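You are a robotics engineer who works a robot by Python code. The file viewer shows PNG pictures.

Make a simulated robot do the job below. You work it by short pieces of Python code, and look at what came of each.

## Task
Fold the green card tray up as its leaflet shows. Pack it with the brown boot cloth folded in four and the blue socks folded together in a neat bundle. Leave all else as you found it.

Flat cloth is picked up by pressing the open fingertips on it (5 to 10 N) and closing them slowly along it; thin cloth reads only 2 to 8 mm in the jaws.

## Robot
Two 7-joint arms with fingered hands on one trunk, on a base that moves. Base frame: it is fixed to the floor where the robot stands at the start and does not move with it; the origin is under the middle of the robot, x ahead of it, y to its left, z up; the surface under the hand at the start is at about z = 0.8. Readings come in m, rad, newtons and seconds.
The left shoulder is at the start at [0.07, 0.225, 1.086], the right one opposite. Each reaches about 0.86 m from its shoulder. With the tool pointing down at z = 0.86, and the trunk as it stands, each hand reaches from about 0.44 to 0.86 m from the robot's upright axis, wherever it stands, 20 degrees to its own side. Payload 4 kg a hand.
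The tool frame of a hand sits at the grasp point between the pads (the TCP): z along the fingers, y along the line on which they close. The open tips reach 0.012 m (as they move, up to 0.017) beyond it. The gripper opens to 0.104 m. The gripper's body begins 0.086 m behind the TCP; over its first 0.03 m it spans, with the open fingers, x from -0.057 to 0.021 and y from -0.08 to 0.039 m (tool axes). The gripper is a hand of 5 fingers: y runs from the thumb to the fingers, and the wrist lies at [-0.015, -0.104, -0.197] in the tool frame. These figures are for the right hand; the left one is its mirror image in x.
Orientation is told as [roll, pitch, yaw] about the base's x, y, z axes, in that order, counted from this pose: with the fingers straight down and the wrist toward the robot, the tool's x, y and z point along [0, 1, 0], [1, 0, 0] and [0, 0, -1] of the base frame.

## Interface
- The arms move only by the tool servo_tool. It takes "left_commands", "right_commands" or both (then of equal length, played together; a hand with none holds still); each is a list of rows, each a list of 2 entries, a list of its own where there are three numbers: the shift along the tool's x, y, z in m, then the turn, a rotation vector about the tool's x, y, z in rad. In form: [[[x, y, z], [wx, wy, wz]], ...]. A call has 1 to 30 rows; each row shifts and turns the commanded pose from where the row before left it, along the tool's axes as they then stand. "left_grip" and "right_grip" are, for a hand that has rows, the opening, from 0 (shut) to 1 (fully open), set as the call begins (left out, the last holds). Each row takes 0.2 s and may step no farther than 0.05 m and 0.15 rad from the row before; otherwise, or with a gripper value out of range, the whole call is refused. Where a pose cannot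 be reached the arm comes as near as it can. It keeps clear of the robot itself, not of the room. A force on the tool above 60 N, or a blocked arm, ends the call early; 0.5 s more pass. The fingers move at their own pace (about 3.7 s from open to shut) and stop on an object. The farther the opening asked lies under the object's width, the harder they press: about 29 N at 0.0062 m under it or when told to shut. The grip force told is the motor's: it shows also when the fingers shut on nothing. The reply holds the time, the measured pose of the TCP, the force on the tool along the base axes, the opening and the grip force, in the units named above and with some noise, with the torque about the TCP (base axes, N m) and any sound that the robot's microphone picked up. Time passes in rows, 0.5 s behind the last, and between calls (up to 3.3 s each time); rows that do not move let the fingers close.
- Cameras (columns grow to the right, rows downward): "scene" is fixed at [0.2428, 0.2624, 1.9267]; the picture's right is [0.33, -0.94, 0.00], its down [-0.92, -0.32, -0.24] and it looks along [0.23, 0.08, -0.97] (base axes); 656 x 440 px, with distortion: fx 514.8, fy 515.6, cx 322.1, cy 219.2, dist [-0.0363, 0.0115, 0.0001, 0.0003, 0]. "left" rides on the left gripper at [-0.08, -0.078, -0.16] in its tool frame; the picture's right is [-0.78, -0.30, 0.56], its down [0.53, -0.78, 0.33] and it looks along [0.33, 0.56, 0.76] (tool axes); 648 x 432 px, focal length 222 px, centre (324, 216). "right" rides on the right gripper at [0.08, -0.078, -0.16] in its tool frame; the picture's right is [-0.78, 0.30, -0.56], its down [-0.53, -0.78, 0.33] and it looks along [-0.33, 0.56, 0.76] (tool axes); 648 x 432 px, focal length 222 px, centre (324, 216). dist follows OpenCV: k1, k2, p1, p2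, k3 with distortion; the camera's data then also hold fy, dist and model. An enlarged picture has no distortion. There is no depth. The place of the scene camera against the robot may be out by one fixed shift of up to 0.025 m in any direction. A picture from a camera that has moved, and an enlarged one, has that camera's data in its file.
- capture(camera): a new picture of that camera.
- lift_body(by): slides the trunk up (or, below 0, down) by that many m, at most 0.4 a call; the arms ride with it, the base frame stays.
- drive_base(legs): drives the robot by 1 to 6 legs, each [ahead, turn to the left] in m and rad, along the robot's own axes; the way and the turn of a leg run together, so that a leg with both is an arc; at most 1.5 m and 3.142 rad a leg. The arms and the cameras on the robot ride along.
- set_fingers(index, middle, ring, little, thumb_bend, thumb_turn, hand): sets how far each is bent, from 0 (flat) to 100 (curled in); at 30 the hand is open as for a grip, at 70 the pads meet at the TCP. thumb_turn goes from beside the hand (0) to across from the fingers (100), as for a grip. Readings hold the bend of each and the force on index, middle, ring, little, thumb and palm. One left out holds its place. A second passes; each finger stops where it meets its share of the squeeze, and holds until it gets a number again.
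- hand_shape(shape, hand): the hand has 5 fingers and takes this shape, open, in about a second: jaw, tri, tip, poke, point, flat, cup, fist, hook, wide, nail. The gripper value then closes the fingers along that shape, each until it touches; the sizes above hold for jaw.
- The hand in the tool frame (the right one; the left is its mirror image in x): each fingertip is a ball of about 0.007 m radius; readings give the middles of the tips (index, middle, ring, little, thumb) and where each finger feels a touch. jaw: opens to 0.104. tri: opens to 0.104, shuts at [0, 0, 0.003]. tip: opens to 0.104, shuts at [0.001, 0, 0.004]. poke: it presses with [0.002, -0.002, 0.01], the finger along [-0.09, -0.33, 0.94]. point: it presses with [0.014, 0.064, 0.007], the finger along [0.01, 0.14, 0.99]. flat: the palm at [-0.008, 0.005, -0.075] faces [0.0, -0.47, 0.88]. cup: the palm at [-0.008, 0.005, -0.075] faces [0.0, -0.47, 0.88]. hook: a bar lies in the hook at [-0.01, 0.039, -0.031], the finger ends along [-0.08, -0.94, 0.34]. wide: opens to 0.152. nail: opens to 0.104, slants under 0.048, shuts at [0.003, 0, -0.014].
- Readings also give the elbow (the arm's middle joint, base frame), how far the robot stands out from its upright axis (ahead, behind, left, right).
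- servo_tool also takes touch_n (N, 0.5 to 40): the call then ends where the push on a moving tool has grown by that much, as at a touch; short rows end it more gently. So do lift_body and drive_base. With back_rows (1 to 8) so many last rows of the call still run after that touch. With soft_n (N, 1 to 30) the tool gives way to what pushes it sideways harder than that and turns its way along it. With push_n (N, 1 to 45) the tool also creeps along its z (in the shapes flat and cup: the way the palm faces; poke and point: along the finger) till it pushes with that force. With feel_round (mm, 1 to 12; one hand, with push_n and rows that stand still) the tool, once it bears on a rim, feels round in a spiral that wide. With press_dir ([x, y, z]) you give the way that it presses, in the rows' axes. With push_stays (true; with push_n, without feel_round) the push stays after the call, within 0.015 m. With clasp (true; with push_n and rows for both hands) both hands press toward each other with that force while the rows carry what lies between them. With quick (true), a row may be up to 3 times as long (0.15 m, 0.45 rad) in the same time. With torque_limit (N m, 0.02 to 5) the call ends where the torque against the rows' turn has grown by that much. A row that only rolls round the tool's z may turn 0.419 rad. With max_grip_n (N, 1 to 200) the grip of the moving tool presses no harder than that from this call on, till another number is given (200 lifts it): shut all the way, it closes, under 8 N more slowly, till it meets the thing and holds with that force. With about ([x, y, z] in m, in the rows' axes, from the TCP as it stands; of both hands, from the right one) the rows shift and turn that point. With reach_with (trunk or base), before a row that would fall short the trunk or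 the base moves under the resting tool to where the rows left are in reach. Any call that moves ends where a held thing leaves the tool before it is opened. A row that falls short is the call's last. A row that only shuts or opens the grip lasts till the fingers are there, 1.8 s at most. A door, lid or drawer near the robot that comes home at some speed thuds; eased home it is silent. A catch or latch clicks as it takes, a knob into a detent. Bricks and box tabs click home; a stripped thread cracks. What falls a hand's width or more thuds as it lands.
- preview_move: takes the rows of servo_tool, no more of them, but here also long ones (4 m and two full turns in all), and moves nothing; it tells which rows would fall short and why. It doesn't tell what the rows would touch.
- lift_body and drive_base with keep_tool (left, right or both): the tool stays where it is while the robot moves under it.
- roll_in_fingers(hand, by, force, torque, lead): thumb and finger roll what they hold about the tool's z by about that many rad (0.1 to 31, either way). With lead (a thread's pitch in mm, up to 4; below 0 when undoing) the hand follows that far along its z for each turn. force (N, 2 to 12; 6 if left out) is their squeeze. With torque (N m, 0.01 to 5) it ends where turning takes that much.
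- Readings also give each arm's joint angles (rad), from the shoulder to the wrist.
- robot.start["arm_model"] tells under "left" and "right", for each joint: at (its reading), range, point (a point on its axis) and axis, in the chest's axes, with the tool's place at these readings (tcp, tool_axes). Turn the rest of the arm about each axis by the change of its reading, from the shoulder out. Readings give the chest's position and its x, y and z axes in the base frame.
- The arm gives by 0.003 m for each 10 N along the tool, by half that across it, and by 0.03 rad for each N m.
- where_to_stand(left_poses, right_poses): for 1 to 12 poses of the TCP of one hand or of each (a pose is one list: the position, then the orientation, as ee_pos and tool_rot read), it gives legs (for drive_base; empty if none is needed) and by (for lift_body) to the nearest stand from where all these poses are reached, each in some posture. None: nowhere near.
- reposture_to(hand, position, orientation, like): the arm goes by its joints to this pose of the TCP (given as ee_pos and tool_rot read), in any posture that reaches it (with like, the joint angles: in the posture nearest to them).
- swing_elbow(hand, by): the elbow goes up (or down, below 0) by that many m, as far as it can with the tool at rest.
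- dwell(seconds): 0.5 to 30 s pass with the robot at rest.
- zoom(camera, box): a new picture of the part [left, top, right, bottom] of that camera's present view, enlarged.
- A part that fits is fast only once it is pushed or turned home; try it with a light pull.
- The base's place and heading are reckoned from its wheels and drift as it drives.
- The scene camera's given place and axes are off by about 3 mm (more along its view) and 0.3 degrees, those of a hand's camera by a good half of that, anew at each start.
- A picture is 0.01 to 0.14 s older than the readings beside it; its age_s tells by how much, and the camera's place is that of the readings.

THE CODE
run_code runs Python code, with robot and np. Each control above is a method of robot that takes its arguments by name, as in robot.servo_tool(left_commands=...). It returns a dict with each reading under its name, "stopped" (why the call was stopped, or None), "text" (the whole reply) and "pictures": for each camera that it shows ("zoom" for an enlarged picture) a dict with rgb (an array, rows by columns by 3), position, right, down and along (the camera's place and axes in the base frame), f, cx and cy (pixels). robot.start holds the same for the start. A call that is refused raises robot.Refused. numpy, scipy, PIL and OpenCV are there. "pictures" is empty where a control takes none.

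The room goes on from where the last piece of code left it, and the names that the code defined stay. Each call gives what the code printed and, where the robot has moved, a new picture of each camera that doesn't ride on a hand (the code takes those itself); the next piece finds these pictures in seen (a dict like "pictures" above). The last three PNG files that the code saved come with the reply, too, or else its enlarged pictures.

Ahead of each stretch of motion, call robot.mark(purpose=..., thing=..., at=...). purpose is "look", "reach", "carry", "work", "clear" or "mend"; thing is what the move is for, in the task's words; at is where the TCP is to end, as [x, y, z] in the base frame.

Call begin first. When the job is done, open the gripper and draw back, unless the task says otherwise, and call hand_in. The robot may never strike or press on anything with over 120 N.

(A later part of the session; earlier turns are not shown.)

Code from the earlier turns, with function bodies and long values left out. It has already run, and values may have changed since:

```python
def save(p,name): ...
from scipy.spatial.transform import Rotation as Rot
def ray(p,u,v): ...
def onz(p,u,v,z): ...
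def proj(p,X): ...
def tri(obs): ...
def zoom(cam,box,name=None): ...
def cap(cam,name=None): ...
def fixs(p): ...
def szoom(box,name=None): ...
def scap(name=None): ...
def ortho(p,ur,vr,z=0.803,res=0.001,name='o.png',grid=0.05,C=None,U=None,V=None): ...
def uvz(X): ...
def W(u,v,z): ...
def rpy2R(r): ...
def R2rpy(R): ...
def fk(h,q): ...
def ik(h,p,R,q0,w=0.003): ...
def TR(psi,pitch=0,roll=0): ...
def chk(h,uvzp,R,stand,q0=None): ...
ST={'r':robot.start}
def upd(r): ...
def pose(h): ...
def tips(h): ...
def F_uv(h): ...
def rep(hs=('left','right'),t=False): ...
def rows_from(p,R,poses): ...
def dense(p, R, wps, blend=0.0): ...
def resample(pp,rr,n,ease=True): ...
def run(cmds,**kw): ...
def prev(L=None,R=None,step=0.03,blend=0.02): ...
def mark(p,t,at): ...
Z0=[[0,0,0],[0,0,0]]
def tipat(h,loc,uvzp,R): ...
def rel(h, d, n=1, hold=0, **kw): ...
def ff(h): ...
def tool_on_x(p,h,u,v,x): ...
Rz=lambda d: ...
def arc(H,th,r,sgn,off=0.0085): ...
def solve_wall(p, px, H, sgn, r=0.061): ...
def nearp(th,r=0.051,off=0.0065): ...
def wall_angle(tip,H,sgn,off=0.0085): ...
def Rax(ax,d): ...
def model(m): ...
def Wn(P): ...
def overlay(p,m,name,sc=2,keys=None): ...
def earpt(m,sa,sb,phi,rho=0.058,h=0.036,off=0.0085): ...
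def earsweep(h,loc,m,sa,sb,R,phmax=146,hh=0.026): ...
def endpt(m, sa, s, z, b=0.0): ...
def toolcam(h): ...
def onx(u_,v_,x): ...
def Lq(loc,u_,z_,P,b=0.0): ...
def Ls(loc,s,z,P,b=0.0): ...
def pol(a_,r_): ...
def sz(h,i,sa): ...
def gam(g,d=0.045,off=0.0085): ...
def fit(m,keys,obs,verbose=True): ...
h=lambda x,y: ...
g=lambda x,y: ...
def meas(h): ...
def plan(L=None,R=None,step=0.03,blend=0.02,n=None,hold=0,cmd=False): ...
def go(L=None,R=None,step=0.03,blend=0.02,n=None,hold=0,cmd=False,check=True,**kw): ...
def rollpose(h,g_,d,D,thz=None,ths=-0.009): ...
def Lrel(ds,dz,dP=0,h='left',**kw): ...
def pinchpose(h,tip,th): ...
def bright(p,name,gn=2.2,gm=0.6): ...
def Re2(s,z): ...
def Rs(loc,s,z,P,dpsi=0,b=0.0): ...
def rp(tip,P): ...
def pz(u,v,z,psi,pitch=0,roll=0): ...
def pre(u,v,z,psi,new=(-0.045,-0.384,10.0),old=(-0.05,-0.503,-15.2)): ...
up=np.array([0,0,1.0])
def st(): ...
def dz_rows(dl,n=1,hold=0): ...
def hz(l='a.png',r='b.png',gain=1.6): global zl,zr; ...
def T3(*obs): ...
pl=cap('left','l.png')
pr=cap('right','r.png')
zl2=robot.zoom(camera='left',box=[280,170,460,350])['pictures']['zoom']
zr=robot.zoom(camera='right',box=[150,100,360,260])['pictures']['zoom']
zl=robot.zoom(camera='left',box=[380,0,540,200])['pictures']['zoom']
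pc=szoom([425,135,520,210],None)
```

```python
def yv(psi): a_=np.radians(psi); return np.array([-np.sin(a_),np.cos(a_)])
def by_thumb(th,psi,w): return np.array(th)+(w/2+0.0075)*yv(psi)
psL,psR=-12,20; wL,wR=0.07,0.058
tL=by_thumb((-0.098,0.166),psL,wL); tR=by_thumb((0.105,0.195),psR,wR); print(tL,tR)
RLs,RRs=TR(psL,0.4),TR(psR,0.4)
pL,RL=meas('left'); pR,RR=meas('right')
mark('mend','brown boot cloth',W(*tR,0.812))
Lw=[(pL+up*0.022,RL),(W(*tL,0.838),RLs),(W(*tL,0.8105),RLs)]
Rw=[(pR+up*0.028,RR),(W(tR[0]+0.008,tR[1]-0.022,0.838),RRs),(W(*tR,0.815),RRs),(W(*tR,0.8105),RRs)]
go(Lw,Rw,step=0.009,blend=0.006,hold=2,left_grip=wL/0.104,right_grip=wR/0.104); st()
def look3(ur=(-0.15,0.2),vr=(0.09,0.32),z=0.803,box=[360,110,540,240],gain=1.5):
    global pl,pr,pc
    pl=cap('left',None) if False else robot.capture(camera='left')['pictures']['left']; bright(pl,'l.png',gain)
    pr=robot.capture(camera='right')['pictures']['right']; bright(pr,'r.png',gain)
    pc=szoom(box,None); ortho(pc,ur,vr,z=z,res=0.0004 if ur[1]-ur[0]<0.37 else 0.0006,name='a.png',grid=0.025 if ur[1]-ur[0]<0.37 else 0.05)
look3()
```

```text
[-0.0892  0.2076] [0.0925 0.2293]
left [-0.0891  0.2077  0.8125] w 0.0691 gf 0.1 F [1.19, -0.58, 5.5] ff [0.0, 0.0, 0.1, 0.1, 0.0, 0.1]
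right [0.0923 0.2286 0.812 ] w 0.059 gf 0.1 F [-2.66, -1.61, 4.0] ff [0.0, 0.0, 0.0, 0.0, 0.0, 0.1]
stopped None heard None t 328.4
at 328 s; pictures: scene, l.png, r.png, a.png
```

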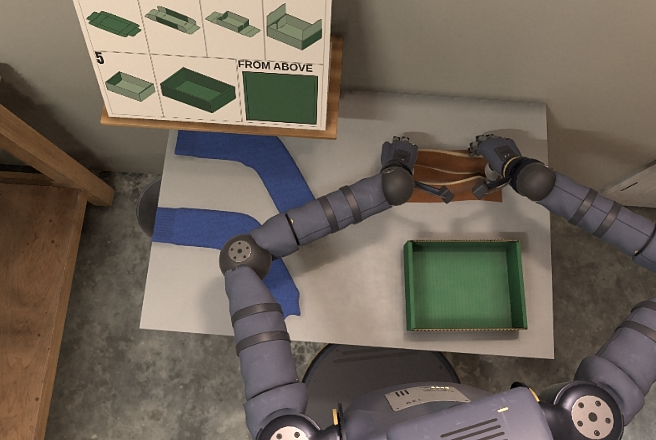

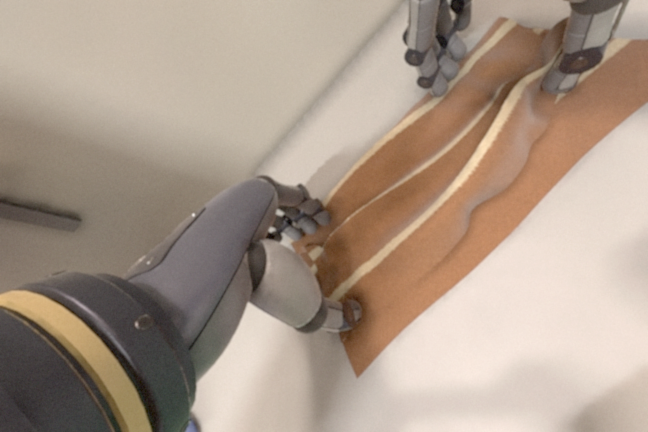

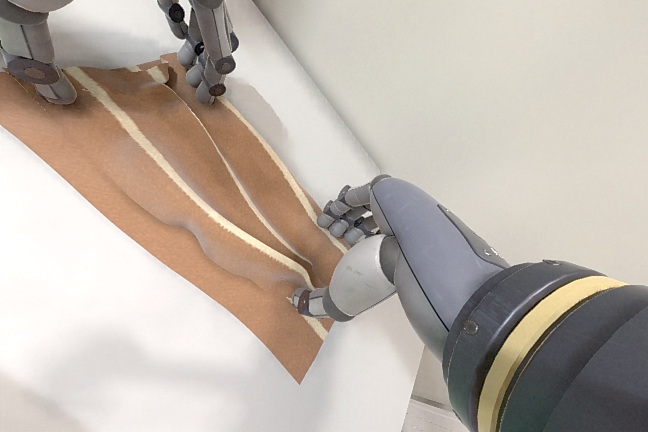

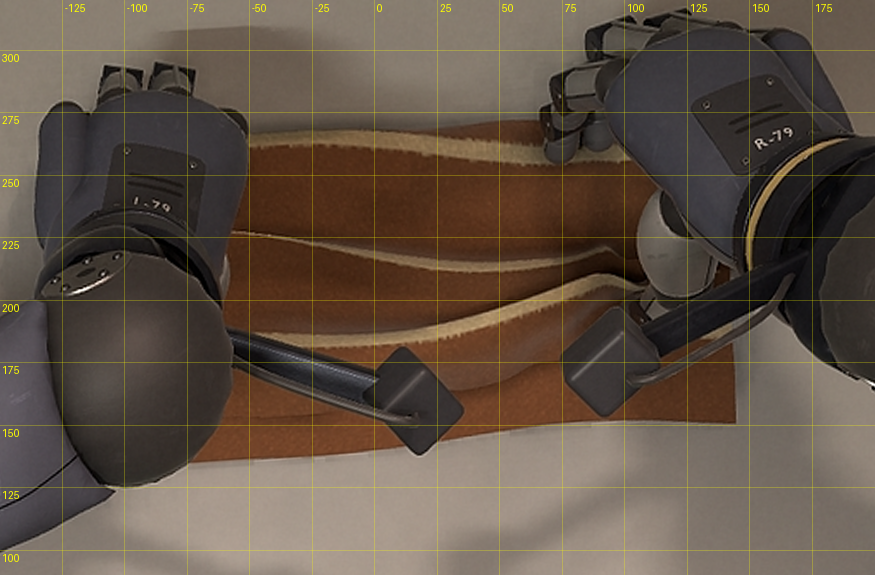

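```python
zr=robot.zoom(camera='right',box=[240,230,380,350])['pictures']['zoom']; bright(zr,'b.png',1.7)
zl=robot.zoom(camera='left',box=[470,0,640,140])['pictures']['zoom']; bright(zl,'a.png',1.7)
zl2=robot.zoom(camera='right',box=[20,10,260,140])['pictures']['zoom']; bright(zl2,'c.png',1.7)
```

```text
at 328 s; pictures: b.png, a.png, c.png
```

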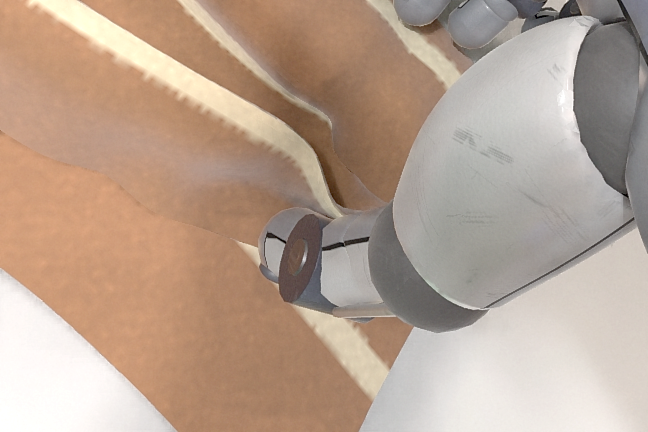

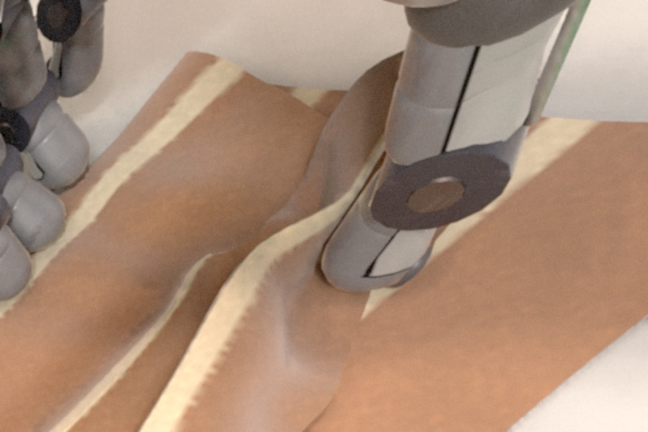

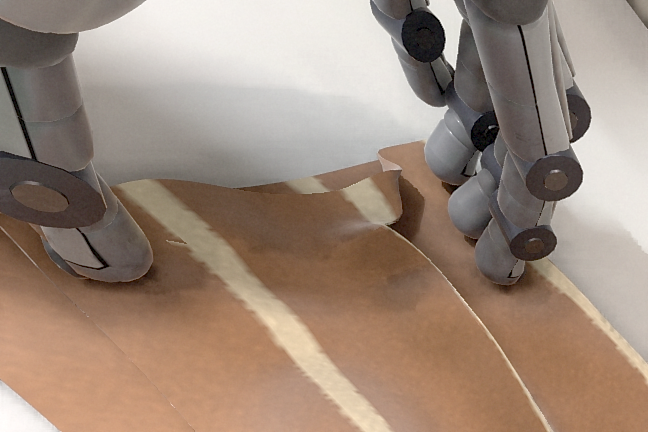

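```python
rl=[[[0,-0.0029,0],[0,0,0]]]*4+[Z0]*4
rr=[[[0,-0.0028,0],[0,0,0]]]*8
upd(robot.servo_tool(left_commands=rl,right_commands=rr,left_grip=0.093/0.104,right_grip=1.0,push_n=6)); st()
look3()
```

```text
left [-0.0919  0.1967  0.8131] w 0.0824 gf 1.7 F [0.5, -0.4, 6.1] ff [0.0, 0.0, 0.1, 0.1, 0.1, 0.0]
right [0.0988 0.2087 0.8101] w 0.0979 gf 0.2 F [-1.9, 0.3, 7.4] ff [0.0, 5.5, 0.0, 0.0, 0.1, 0.1]
stopped None heard None t 330.5
at 331 s; pictures: scene, l.png, r.png, a.png
```

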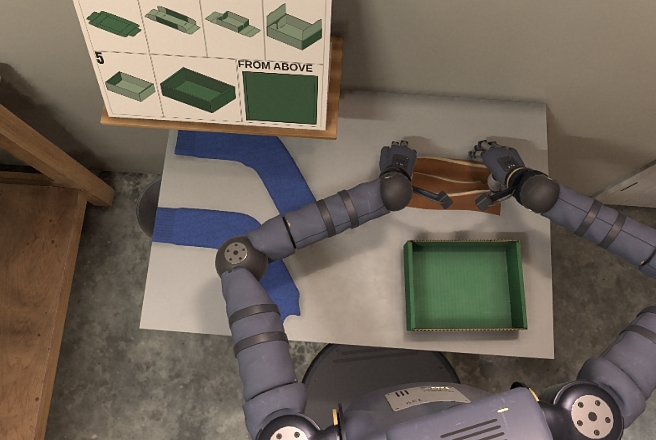

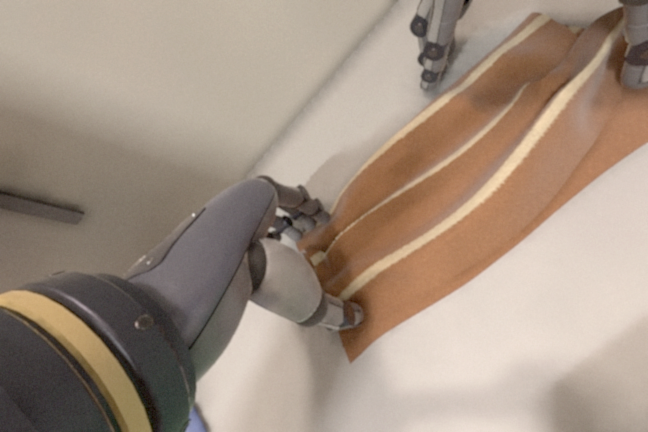

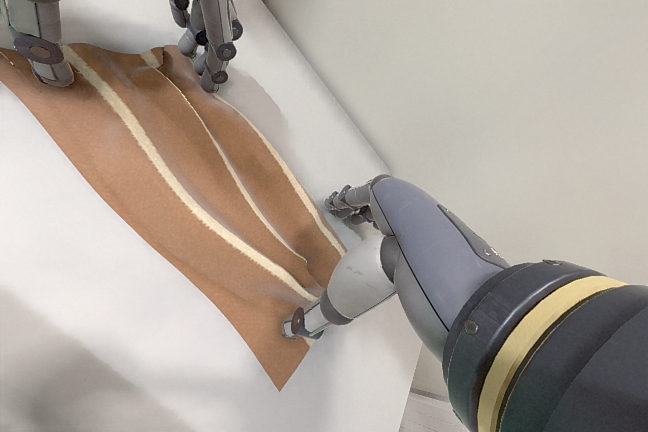

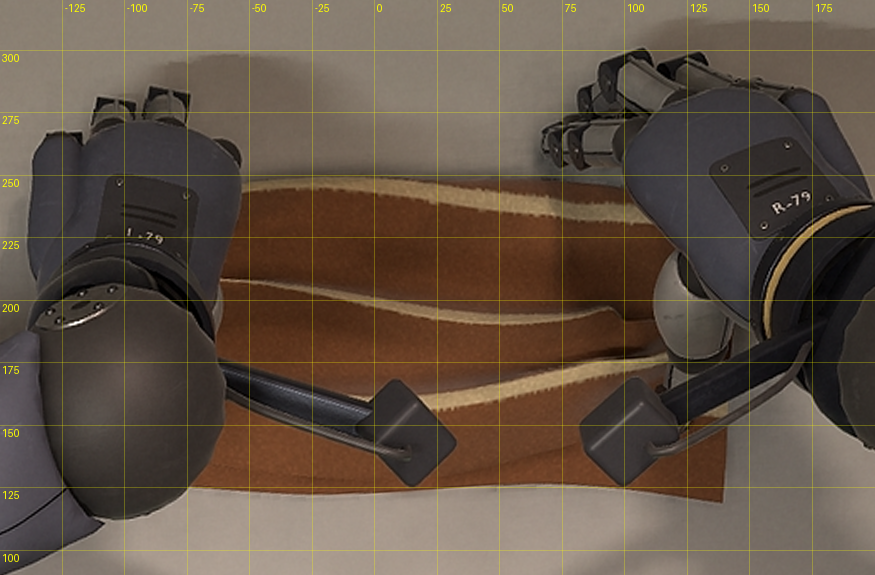

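```python
zr=robot.zoom(camera='right',box=[200,230,400,400])['pictures']['zoom']; bright(zr,'b.png',1.7)
zl=robot.zoom(camera='left',box=[480,0,648,170])['pictures']['zoom']; bright(zl,'a.png',1.7)
zl2=robot.zoom(camera='left',box=[280,200,460,370])['pictures']['zoom']; bright(zl2,'c.png',1.7)
print([np.round(x,4) for x in tips('right')]); print([np.round(x,4) for x in tips('left')])
```

```text
[array([0.0727, 0.2619, 0.8079]), array([0.0885, 0.2678, 0.8077]), array([0.1046, 0.2742, 0.8109]), array([0.1202, 0.2752, 0.8294]), array([0.1191, 0.154 , 0.8065])]
[array([-0.0774,  0.2368,  0.8091]), array([-0.093 ,  0.2437,  0.8099]), array([-0.1101,  0.2436,  0.8139]), array([-0.1249,  0.248 ,  0.8263]), array([-0.1031,  0.1523,  0.8097])]
at 334 s; pictures: b.png, a.png, c.png
```

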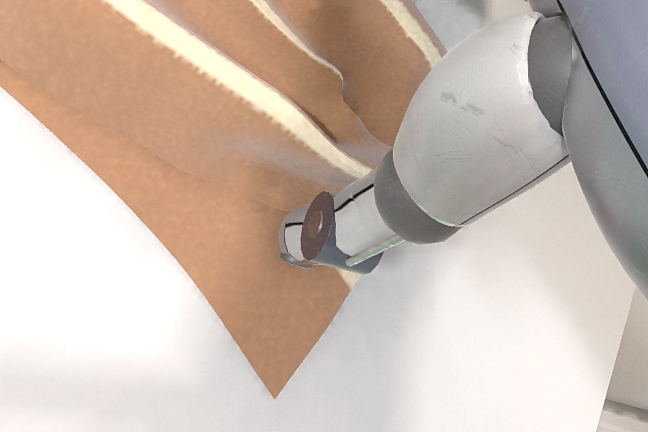

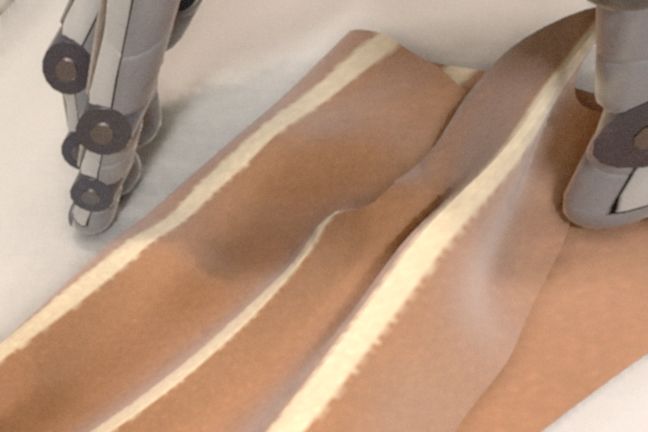

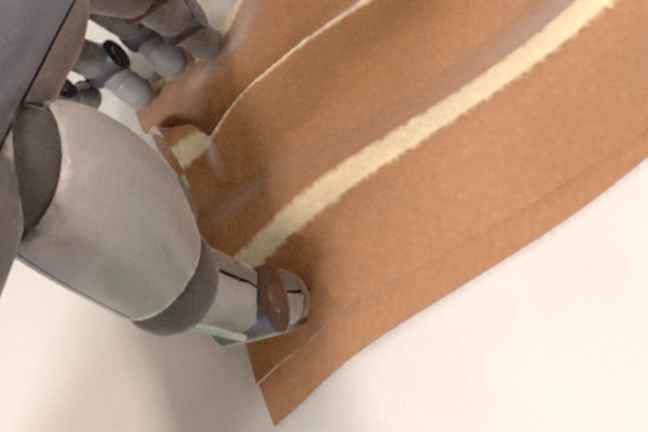

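```python
psR=10; wR=0.042
tR=by_thumb((0.121,0.172),psR,wR); print(tR)
RRs=TR(psR,-0.3)
pR,RR=meas('right')
mark('mend','brown boot cloth',W(*tR,0.812))
Rw=[(pR+up*0.03,RR),(W(tR[0]+0.002,tR[1]-0.02,0.839),RRs),(W(*tR,0.817),RRs),(W(*tR,0.8095),RRs)]
go(None,Rw,n=13,blend=0.006,hold=2,right_grip=wR/0.104); st()
zr=robot.zoom(camera='right',box=[220,170,400,350])['pictures']['zoom']; bright(zr,'b.png',1.7)
zl=robot.zoom(camera='left',box=[440,0,648,170])['pictures']['zoom']; bright(zl,'a.png',1.7)
```

```text
[0.1161 0.2001]
left [-0.0918  0.1957  0.8124] w 0.0806 gf 0.5 F [1.0, -0.17, 3.36] ff [0.1, 0.0, 0.1, 0.0, 0.1, 0.0]
right [0.117  0.1993 0.8121] w 0.04 gf 0.0 F [-3.98, -2.41, 12.0] ff [0.0, 0.0, 0.0, 0.0, 0.1, 0.0]
stopped None heard None t 337.3
at 337 s; pictures: scene, b.png, a.png
```

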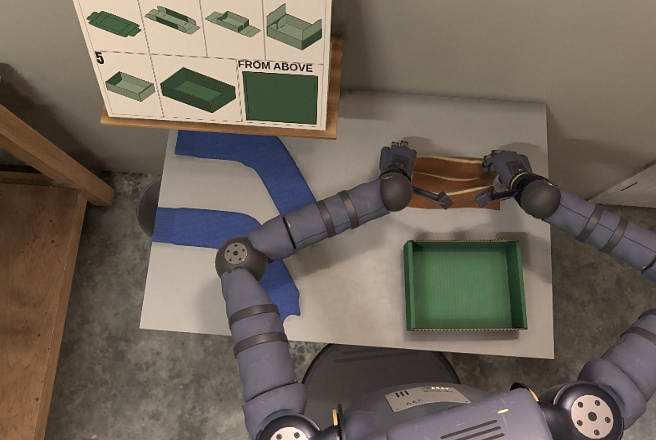

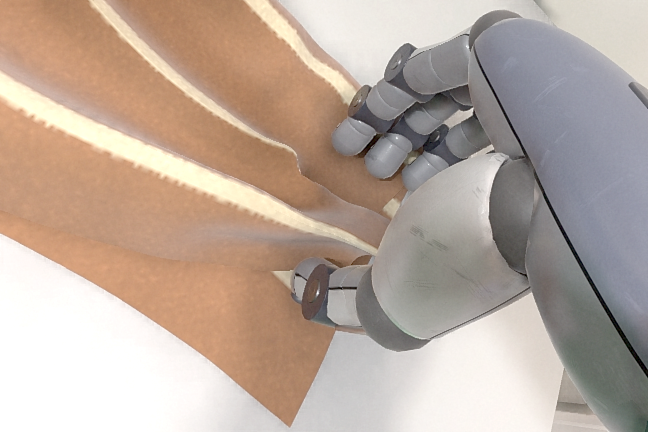

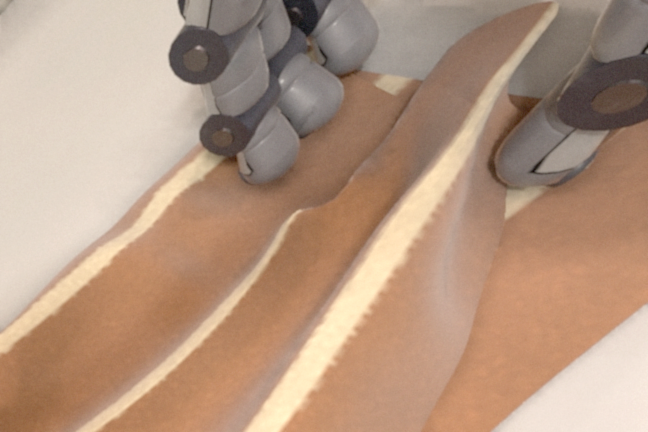

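```python
look3()
ortho(pl,(-0.15,0.2),(0.09,0.32),z=0.802,res=0.0004,name='b.png',grid=0.025)
ortho(pr,(-0.15,0.2),(0.09,0.32),z=0.802,res=0.0004,name='c.png',grid=0.025)
```

```text
at 337 s; pictures: a.png, b.png, c.png
```

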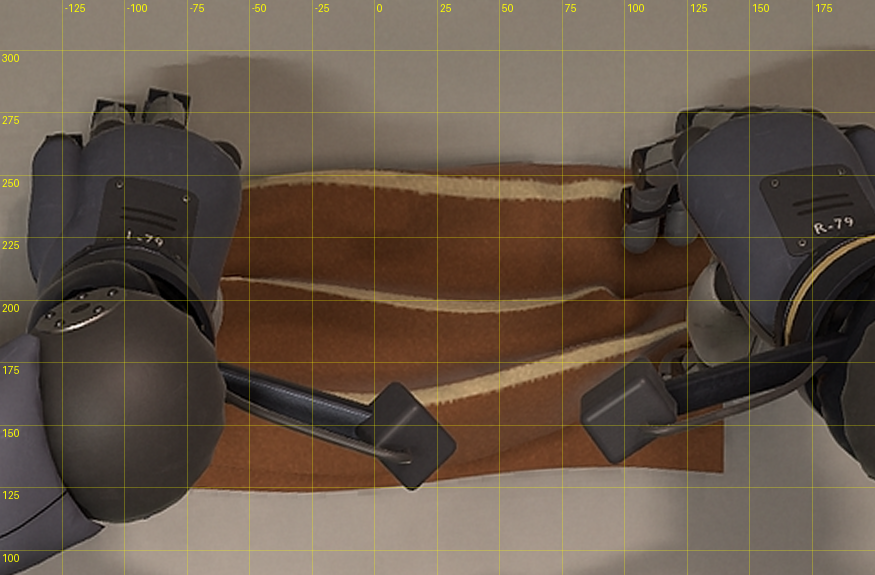

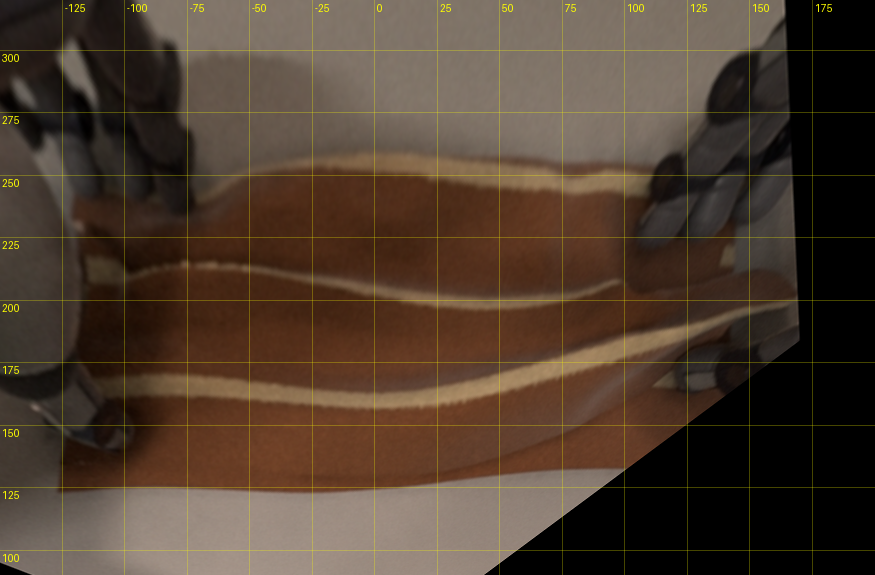

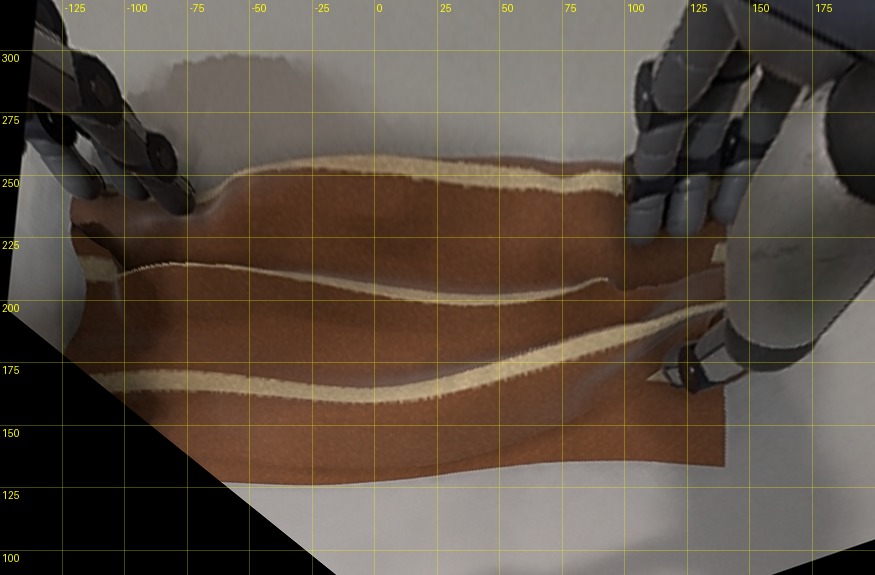

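```python
RLm,RRm=TR(-90,0.4),TR(90,0.4)
mL=np.array([0.007,0.144]); mR=np.array([0.0105,0.238])
pL,RL=meas('left'); pR,RR=meas('right')
Lw=[(pL+up*0.035,RL),(W(mL[0]-0.005,mL[1],0.85),RLm),(W(*mL,0.82),RLm)]
Rw=[(pR+up*0.04,RR),(W(mR[0]+0.005,mR[1],0.855),RRm),(W(*mR,0.82),RRm)]
c_=plan(Lw,Rw,step=0.02,blend=0.015); print(len(c_['left_commands'])); print(robot.preview_move(**c_)['text'])
# the whole way into the tray
ca,sa_=np.cos(np.radians(4.4)),np.sin(np.radians(4.4))
def tray(a_,b_,z): return W(0.0465+a_*ca-b_*sa_,-0.05+a_*sa_+b_*ca,z)
RLt,RRt=TR(-90+4.4,0.4),TR(90+4.4,0.4)
Lw2=Lw+[(W(*mL,1.0),RLm),(tray(0.085,-0.055,1.0),RLt),(tray(0.07,-0.055,0.93),RLt),(tray(-0.025,-0.055,0.825),RLt)]
Rw2=Rw+[(W(*mR,1.0),RRm),(tray(0.085,0.039,1.0),RRt),(tray(0.07,0.039,0.93),RRt),(tray(-0.025,0.039,0.825),RRt)]
def prev_wp(Lw,Rw):
    out={}
    for h_,w_ in (('left',Lw),('right',Rw)):
        if w_ is None: continue
        p0,R0=meas(h_); rows=[]
        for p1,R1 in w_:
            rows.append([list(map(float,R0.T@(p1-p0))),list(map(float,Rot.from_matrix(R0.T@R1).as_rotvec()))]); p0,R0=p1,R1
        out[h_+'_commands']=rows
    return robot.preview_move(**out)['text']
print(prev_wp(Lw2,Rw2))
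```

```text
23
every row is in reach
left fingertips at the last pose, as now bent (base frame): [[0.646, 0.071, 0.813], [0.663, 0.073, 0.814], [0.678, 0.084, 0.817], [0.692, 0.085, 0.83], [0.629, 0.161, 0.814]]
right fingertips at the last pose, as now bent (base frame): [[0.719, 0.161, 0.807], [0.735, 0.164, 0.807], [0.751, 0.171, 0.81], [0.765, 0.175, 0.823], [0.739, 0.108, 0.808]]
every row is in reach
left fingertips at the last pose, as now bent (base frame): [[0.412, -0.013, 0.818], [0.429, -0.009, 0.819], [0.443, 0.003, 0.823], [0.457, 0.005, 0.836], [0.388, 0.076, 0.819]]
right fingertips at the last pose, as now bent (base frame): [[0.476, 0.086, 0.816], [0.493, 0.091, 0.815], [0.508, 0.099, 0.818], [0.521, 0.104, 0.831], [0.501, 0.036, 0.816]]
at 337 s; pictures: scene
```

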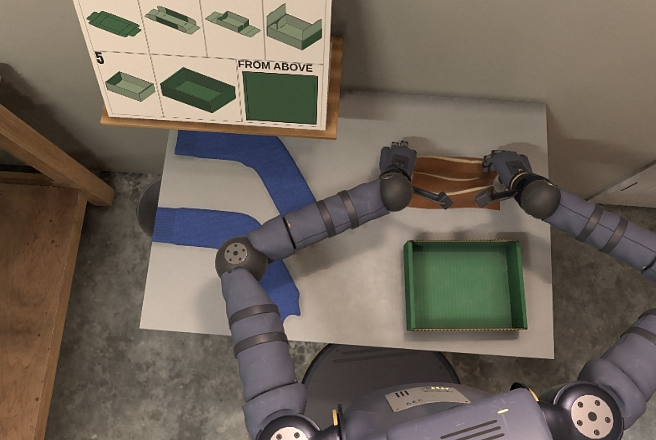

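```python
mark('reach','brown boot cloth',W(*mL,0.83))
oL,oR=0.002*up,0.009*up
Lw=[(pL+up*0.035+oL,RL),(W(mL[0]-0.003,mL[1],0.845)+oL,RLm),(W(*mL,0.83)+oL,RLm)]
Rw=[(pR+up*0.04+oR,RR),(W(mR[0]+0.003,mR[1],0.85)+oR,RRm),(W(*mR,0.83)+oR,RRm)]
go(Lw,Rw,step=0.024,blend=0.012,left_grip=0.4,right_grip=0.4); st()
look3()
ortho(pl,(-0.15,0.2),(0.09,0.32),z=0.802,res=0.0004,name='b.png',grid=0.025)
ortho(pr,(-0.15,0.2),(0.09,0.32),z=0.802,res=0.0004,name='c.png',grid=0.025)
print(ST['r']['left_tool_rot'],ST['r']['right_tool_rot'],R2rpy(RLm),R2rpy(RRm))
```

```text
STOPPED stopped in row 3 (left hand): the held thing left the tool; the commanded pose is now the measured one
left [-0.0893  0.1947  0.8438] w 0.0432 gf 0.0 F [0.5, 0.8, 0.3] ff [0.0, 0.0, 0.0, 0.0, 0.0, 0.0]
right [0.1151 0.2012 0.847 ] w 0.0421 gf 0.0 F [-1.8, -0.9, -0.5] ff [0.1, 0.0, 0.1, 0.0, 0.1, 0.1]
stopped stopped in row 3 (left hand): the held thing left the tool; the commanded pose is now the measured one heard None t 338.4
[0.0, -0.007, 0.012] [0.002, 0.014, 0.459] [ 0.     -0.007  -1.3056] [ 0.    -0.007  1.836]
at 338 s; pictures: scene, a.png, b.png, c.png
```

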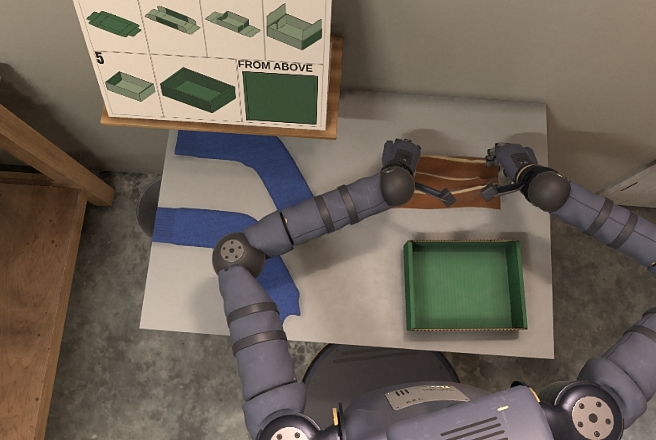

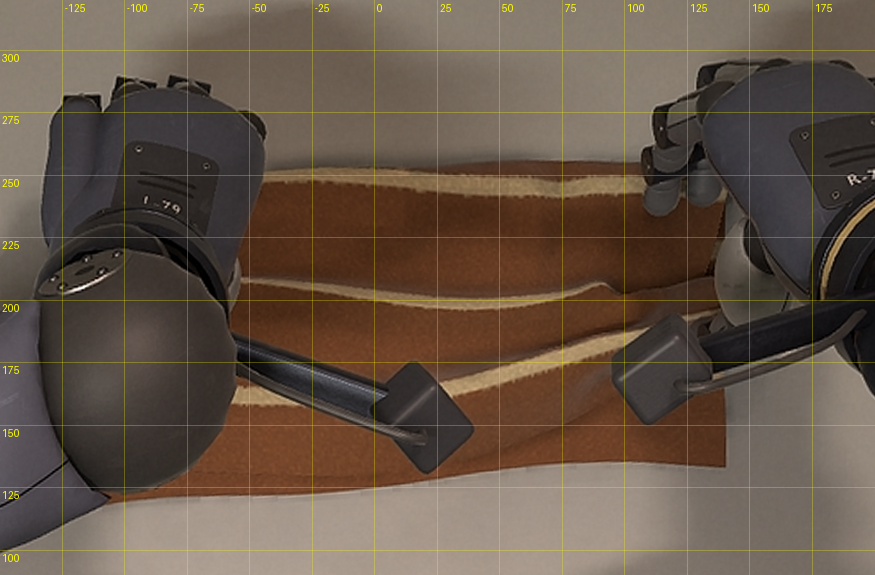

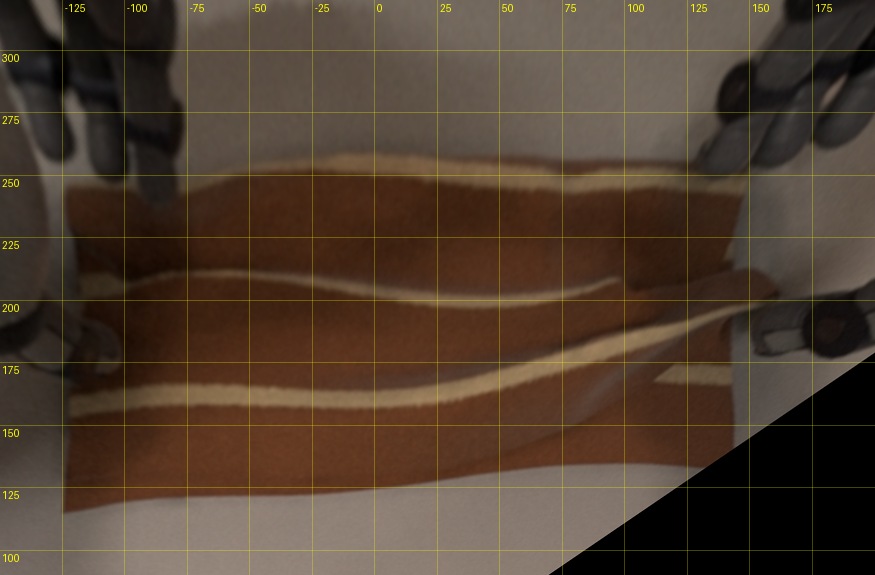

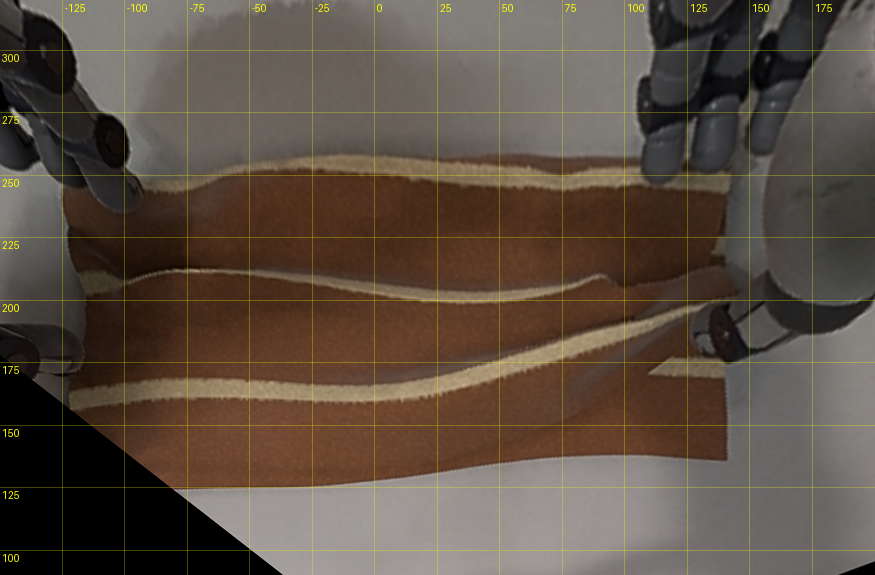

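```python
mL=np.array([0.0105,0.146]); mR=np.array([0.0065,0.239])
RLm,RRm=TR(-88,0.4),TR(92,0.4)
Lw=[(W(mL[0]-0.003,mL[1],0.845),RLm),(W(*mL,0.83),RLm)]
Rw=[(W(mR[0]+0.003,mR[1],0.85),RRm),(W(*mR,0.83),RRm)]
go(Lw,Rw,step=0.026,blend=0.012,left_grip=0.4,right_grip=0.4); st()
print(ST['r']['left_tool_rot'],ST['r']['right_tool_rot'],R2rpy(RLm),R2rpy(RRm))
if ST['r']['stopped'] is None and np.linalg.norm(uvz(meas('left')[0])[:2]-mL)<0.004 and np.linalg.norm(uvz(meas('right')[0])[:2]-mR)<0.004:
    go([(W(*mL,0.809),RLm)],[(W(*mR,0.8098),RRm)],n=4,hold=2,cmd=True); st()
look3()
```

```text
left [0.011  0.1459 0.8308] w 0.041 gf 0.0 F [0.1, 0.7, -0.1] ff [0.0, 0.0, 0.0, 0.0, 0.1, 0.0]
right [0.0061 0.2384 0.8299] w 0.0418 gf 0.1 F [-1.9, 0.7, 0.8] ff [0.0, 0.0, 0.1, 0.0, 0.1, 0.0]
stopped None heard None t 342.1
[-0.002, -0.007, -1.269] [-0.003, -0.003, 1.869] [-0.     -0.007  -1.2707] [-0.     -0.007   1.8709]
left [0.0114 0.1455 0.8127] w 0.0425 gf 0.0 F [-0.67, 1.21, 5.73] ff [0.1, 0.1, 0.1, 0.1, 0.0, 0.1]
right [0.0063 0.2385 0.8119] w 0.0436 gf 0.1 F [-0.79, 1.11, 4.63] ff [0.0, 0.0, 0.0, 0.0, 0.0, 0.0]
stopped None heard None t 343.7
at 344 s; pictures: scene, l.png, r.png, a.png
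```

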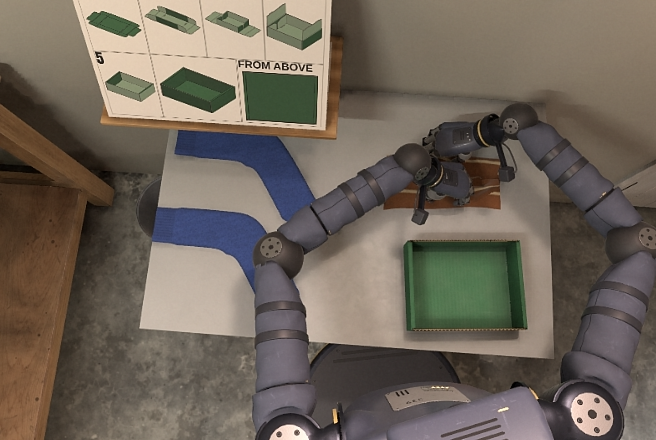

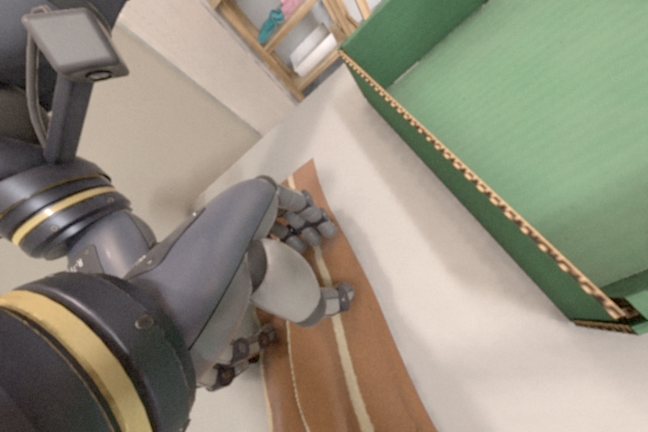

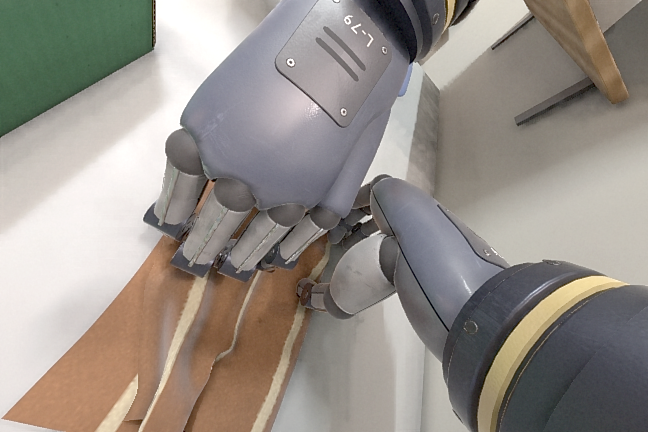

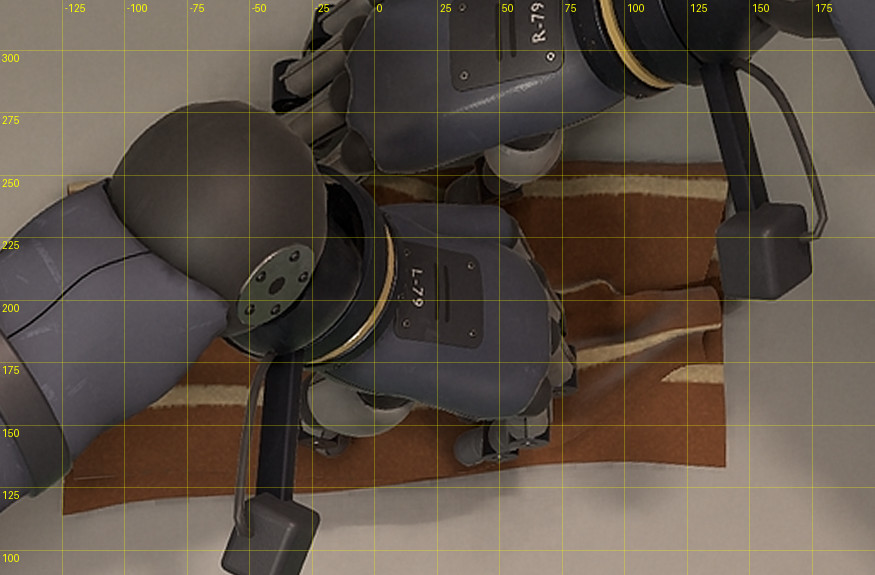

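```python
mark('work','brown boot cloth',W(*mL,0.812))
upd(robot.servo_tool(left_commands=dz_rows(0.0015,1,8),right_commands=dz_rows(0.0015,1,8),left_grip=0,right_grip=0,push_n=8,max_grip_n=20)); st()
look3()
```

```text
left [0.0104 0.146  0.813 ] w 0.0 gf 19.7 F [0.05, -0.04, 8.21] ff [0.1, 0.1, 0.0, 0.1, 0.0, 0.1]
right [0.005  0.238  0.8125] w 0.0 gf 13.7 F [-1.35, -0.21, 8.15] ff [0.0, 0.0, 0.1, 0.0, 0.0, 0.1]
stopped None heard None t 346.0
at 346 s; pictures: scene, l.png, r.png, a.png
```

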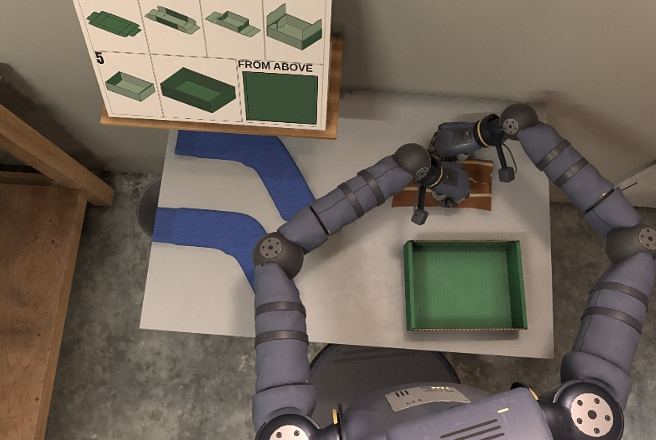

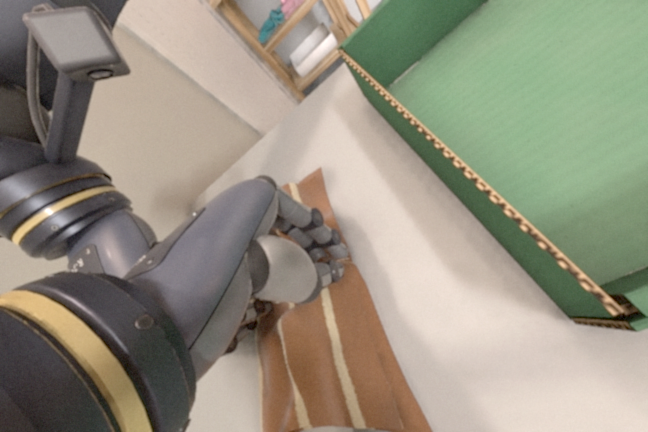

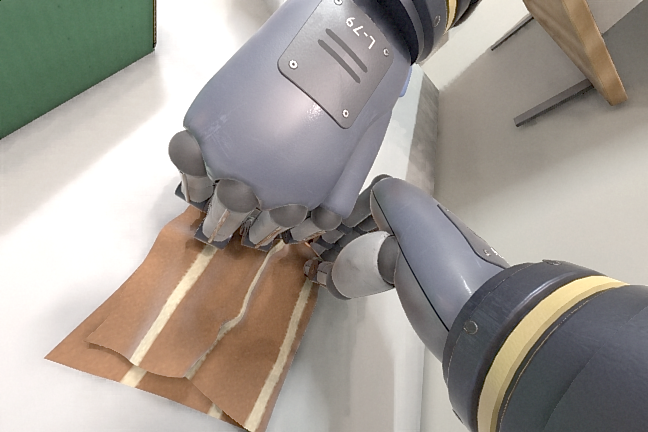

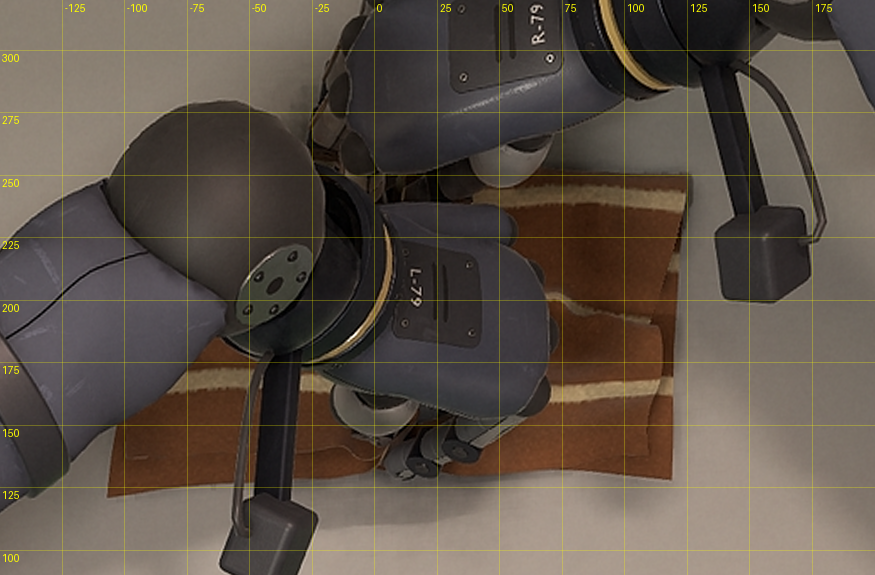

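```python
mark('carry','brown boot cloth',W(0.03,0.13,1.0))
o_=0.005*up
go([(W(mL[0],mL[1]-0.001,0.9)+o_,RLm),(W(mL[0],mL[1]-0.001,0.96)+o_,RLm),(W(0.03,0.125,0.995)+o_,RLm)],[(W(mR[0],mR[1]+0.001,0.9)+o_,RRm),(W(mR[0],mR[1]+0.001,0.96)+o_,RRm),(W(0.026,0.22,0.995)+o_,RRm)],step=0.014,blend=0.02,hold=1); st()
look3(); bright(pc,'a.png',1.4)
```

```text
left [0.0308 0.1258 0.9969] w 0.0 gf 19.6 F [2.2, 1.0, -1.1] ff [0.0, 0.0, 0.1, 0.1, 0.0, 0.0]
right [0.0277 0.2219 0.9958] w 0.0 gf 20.2 F [-3.9, 0.7, 0.4] ff [0.0, 0.0, 0.0, 0.0, 0.0, 0.1]
stopped None heard None t 350.3
at 351 s; pictures: scene, l.png, r.png, a.png
```

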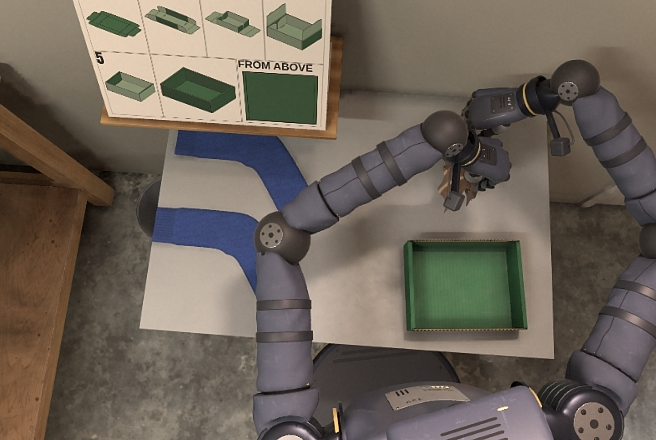

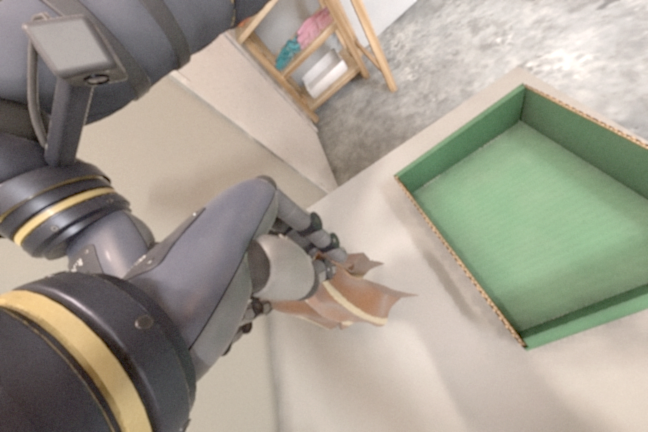

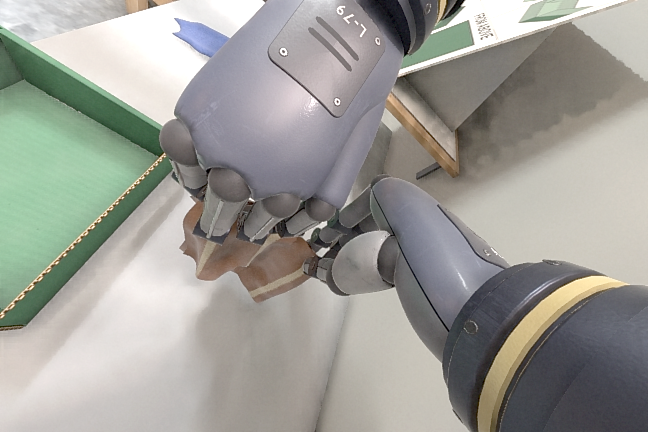

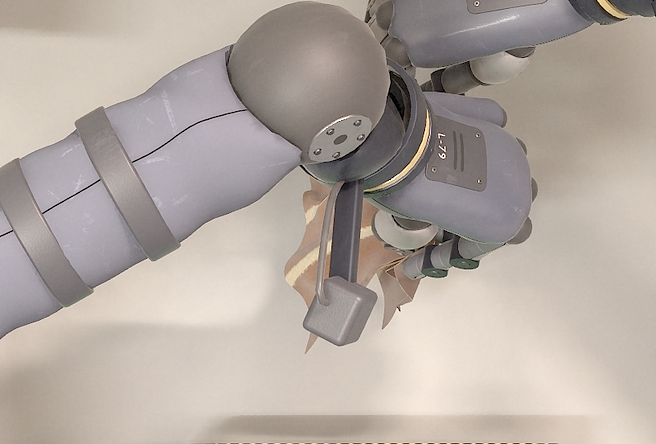

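```python
zl=robot.zoom(camera='left',box=[260,220,440,350])['pictures']['zoom']; bright(zl,'a.png',1.3)
zr=robot.zoom(camera='right',box=[160,180,340,320])['pictures']['zoom']; bright(zr,'b.png',1.3)
pc=szoom([415,150,505,220],None); bright(pc,'c.png',1.2)
```

```text
at 351 s; pictures: a.png, b.png, c.png
```

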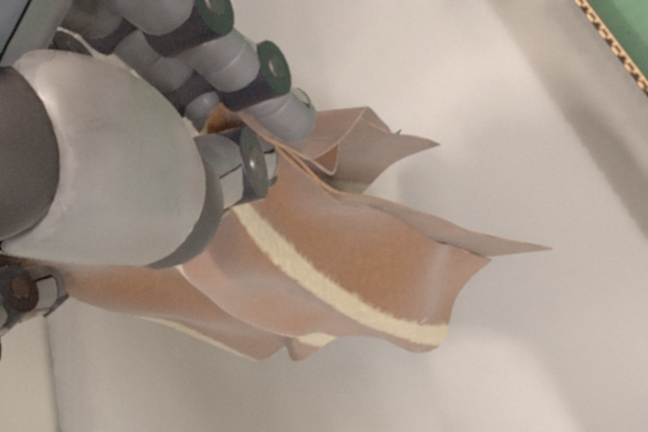

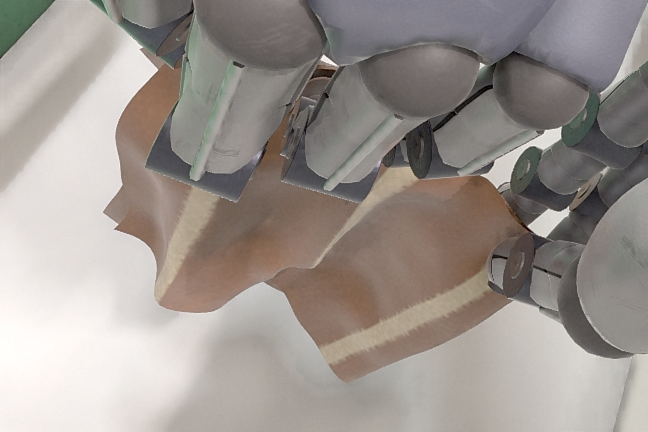

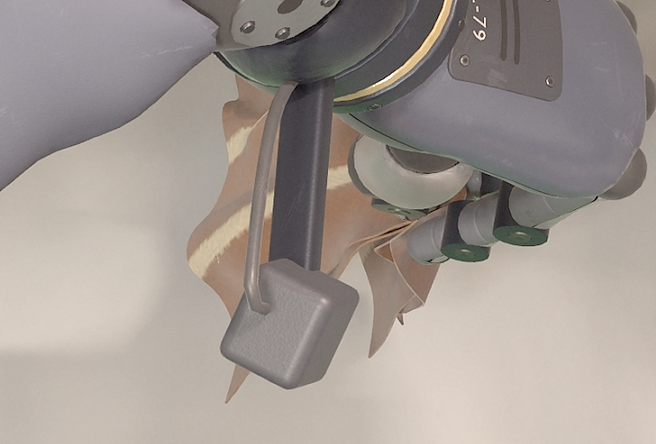

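```python
print('left inner corner',T3((zl,553,248),(pc,226,403)))
print('right inner corner',T3((zl,440,144),(pc,370,358)),T3((zl,440,144),(zr,103,212)))
print('right outer corner',T3((zl,402,130),(pc,403,325)),T3((zl,402,130),(zr,114,230)))
print('left stripe end',T3((zl,445,335),(pc,195,272)))
print('left 2nd stripe end',T3((zl,315,342),(pc,230,155)))
print(tips('left')[0],tips('left')[4],tips('right')[0],tips('right')[4])
```

```text
left inner corner (array([-0.01  ,  0.0889,  0.899 ]), ([0.0008824957267434497, 0.0008824957267435476],))
right inner corner (array([0.0542, 0.1247, 0.8359]), ([0.0006818610257625683, 0.0006818610257622804],)) (array([0.0453, 0.1174, 0.863 ]), ([9.495610179506184e-05, 9.495610179497282e-05],))
right outer corner (array([0.0623, 0.1338, 0.8494]), ([0.0001032078786327027, 0.00010320787863256727],)) (array([0.0522, 0.1252, 0.8782]), ([9.226681318834822e-05, 9.22668131883385e-05],))
left stripe end (array([-0.024 ,  0.1267,  0.9173]), ([0.00016964799513995493, 0.00016964799513989023],))
left 2nd stripe end (array([-0.0144,  0.1646,  0.9261]), ([0.0009907595730627384, 0.0009907595730628397],))
[0.0317 0.1191 0.9944] [0.0261 0.1327 0.9951] [0.0224 0.2147 0.9913] [0.0374 0.2213 0.9918]
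at 351 s; pictures: none, as the robot has not moved
```

```python
pt=szoom([385,215,555,355],None)
ortho(pt,(-0.11,0.21),(-0.18,0.08),z=0.862,res=0.0004,name='a.png',grid=0.025)
ortho(pl,(-0.11,0.21),(-0.18,0.08),z=0.862,res=0.0004,name='b.png',grid=0.025)
```

```text
at 351 s; pictures: a.png, b.png
```

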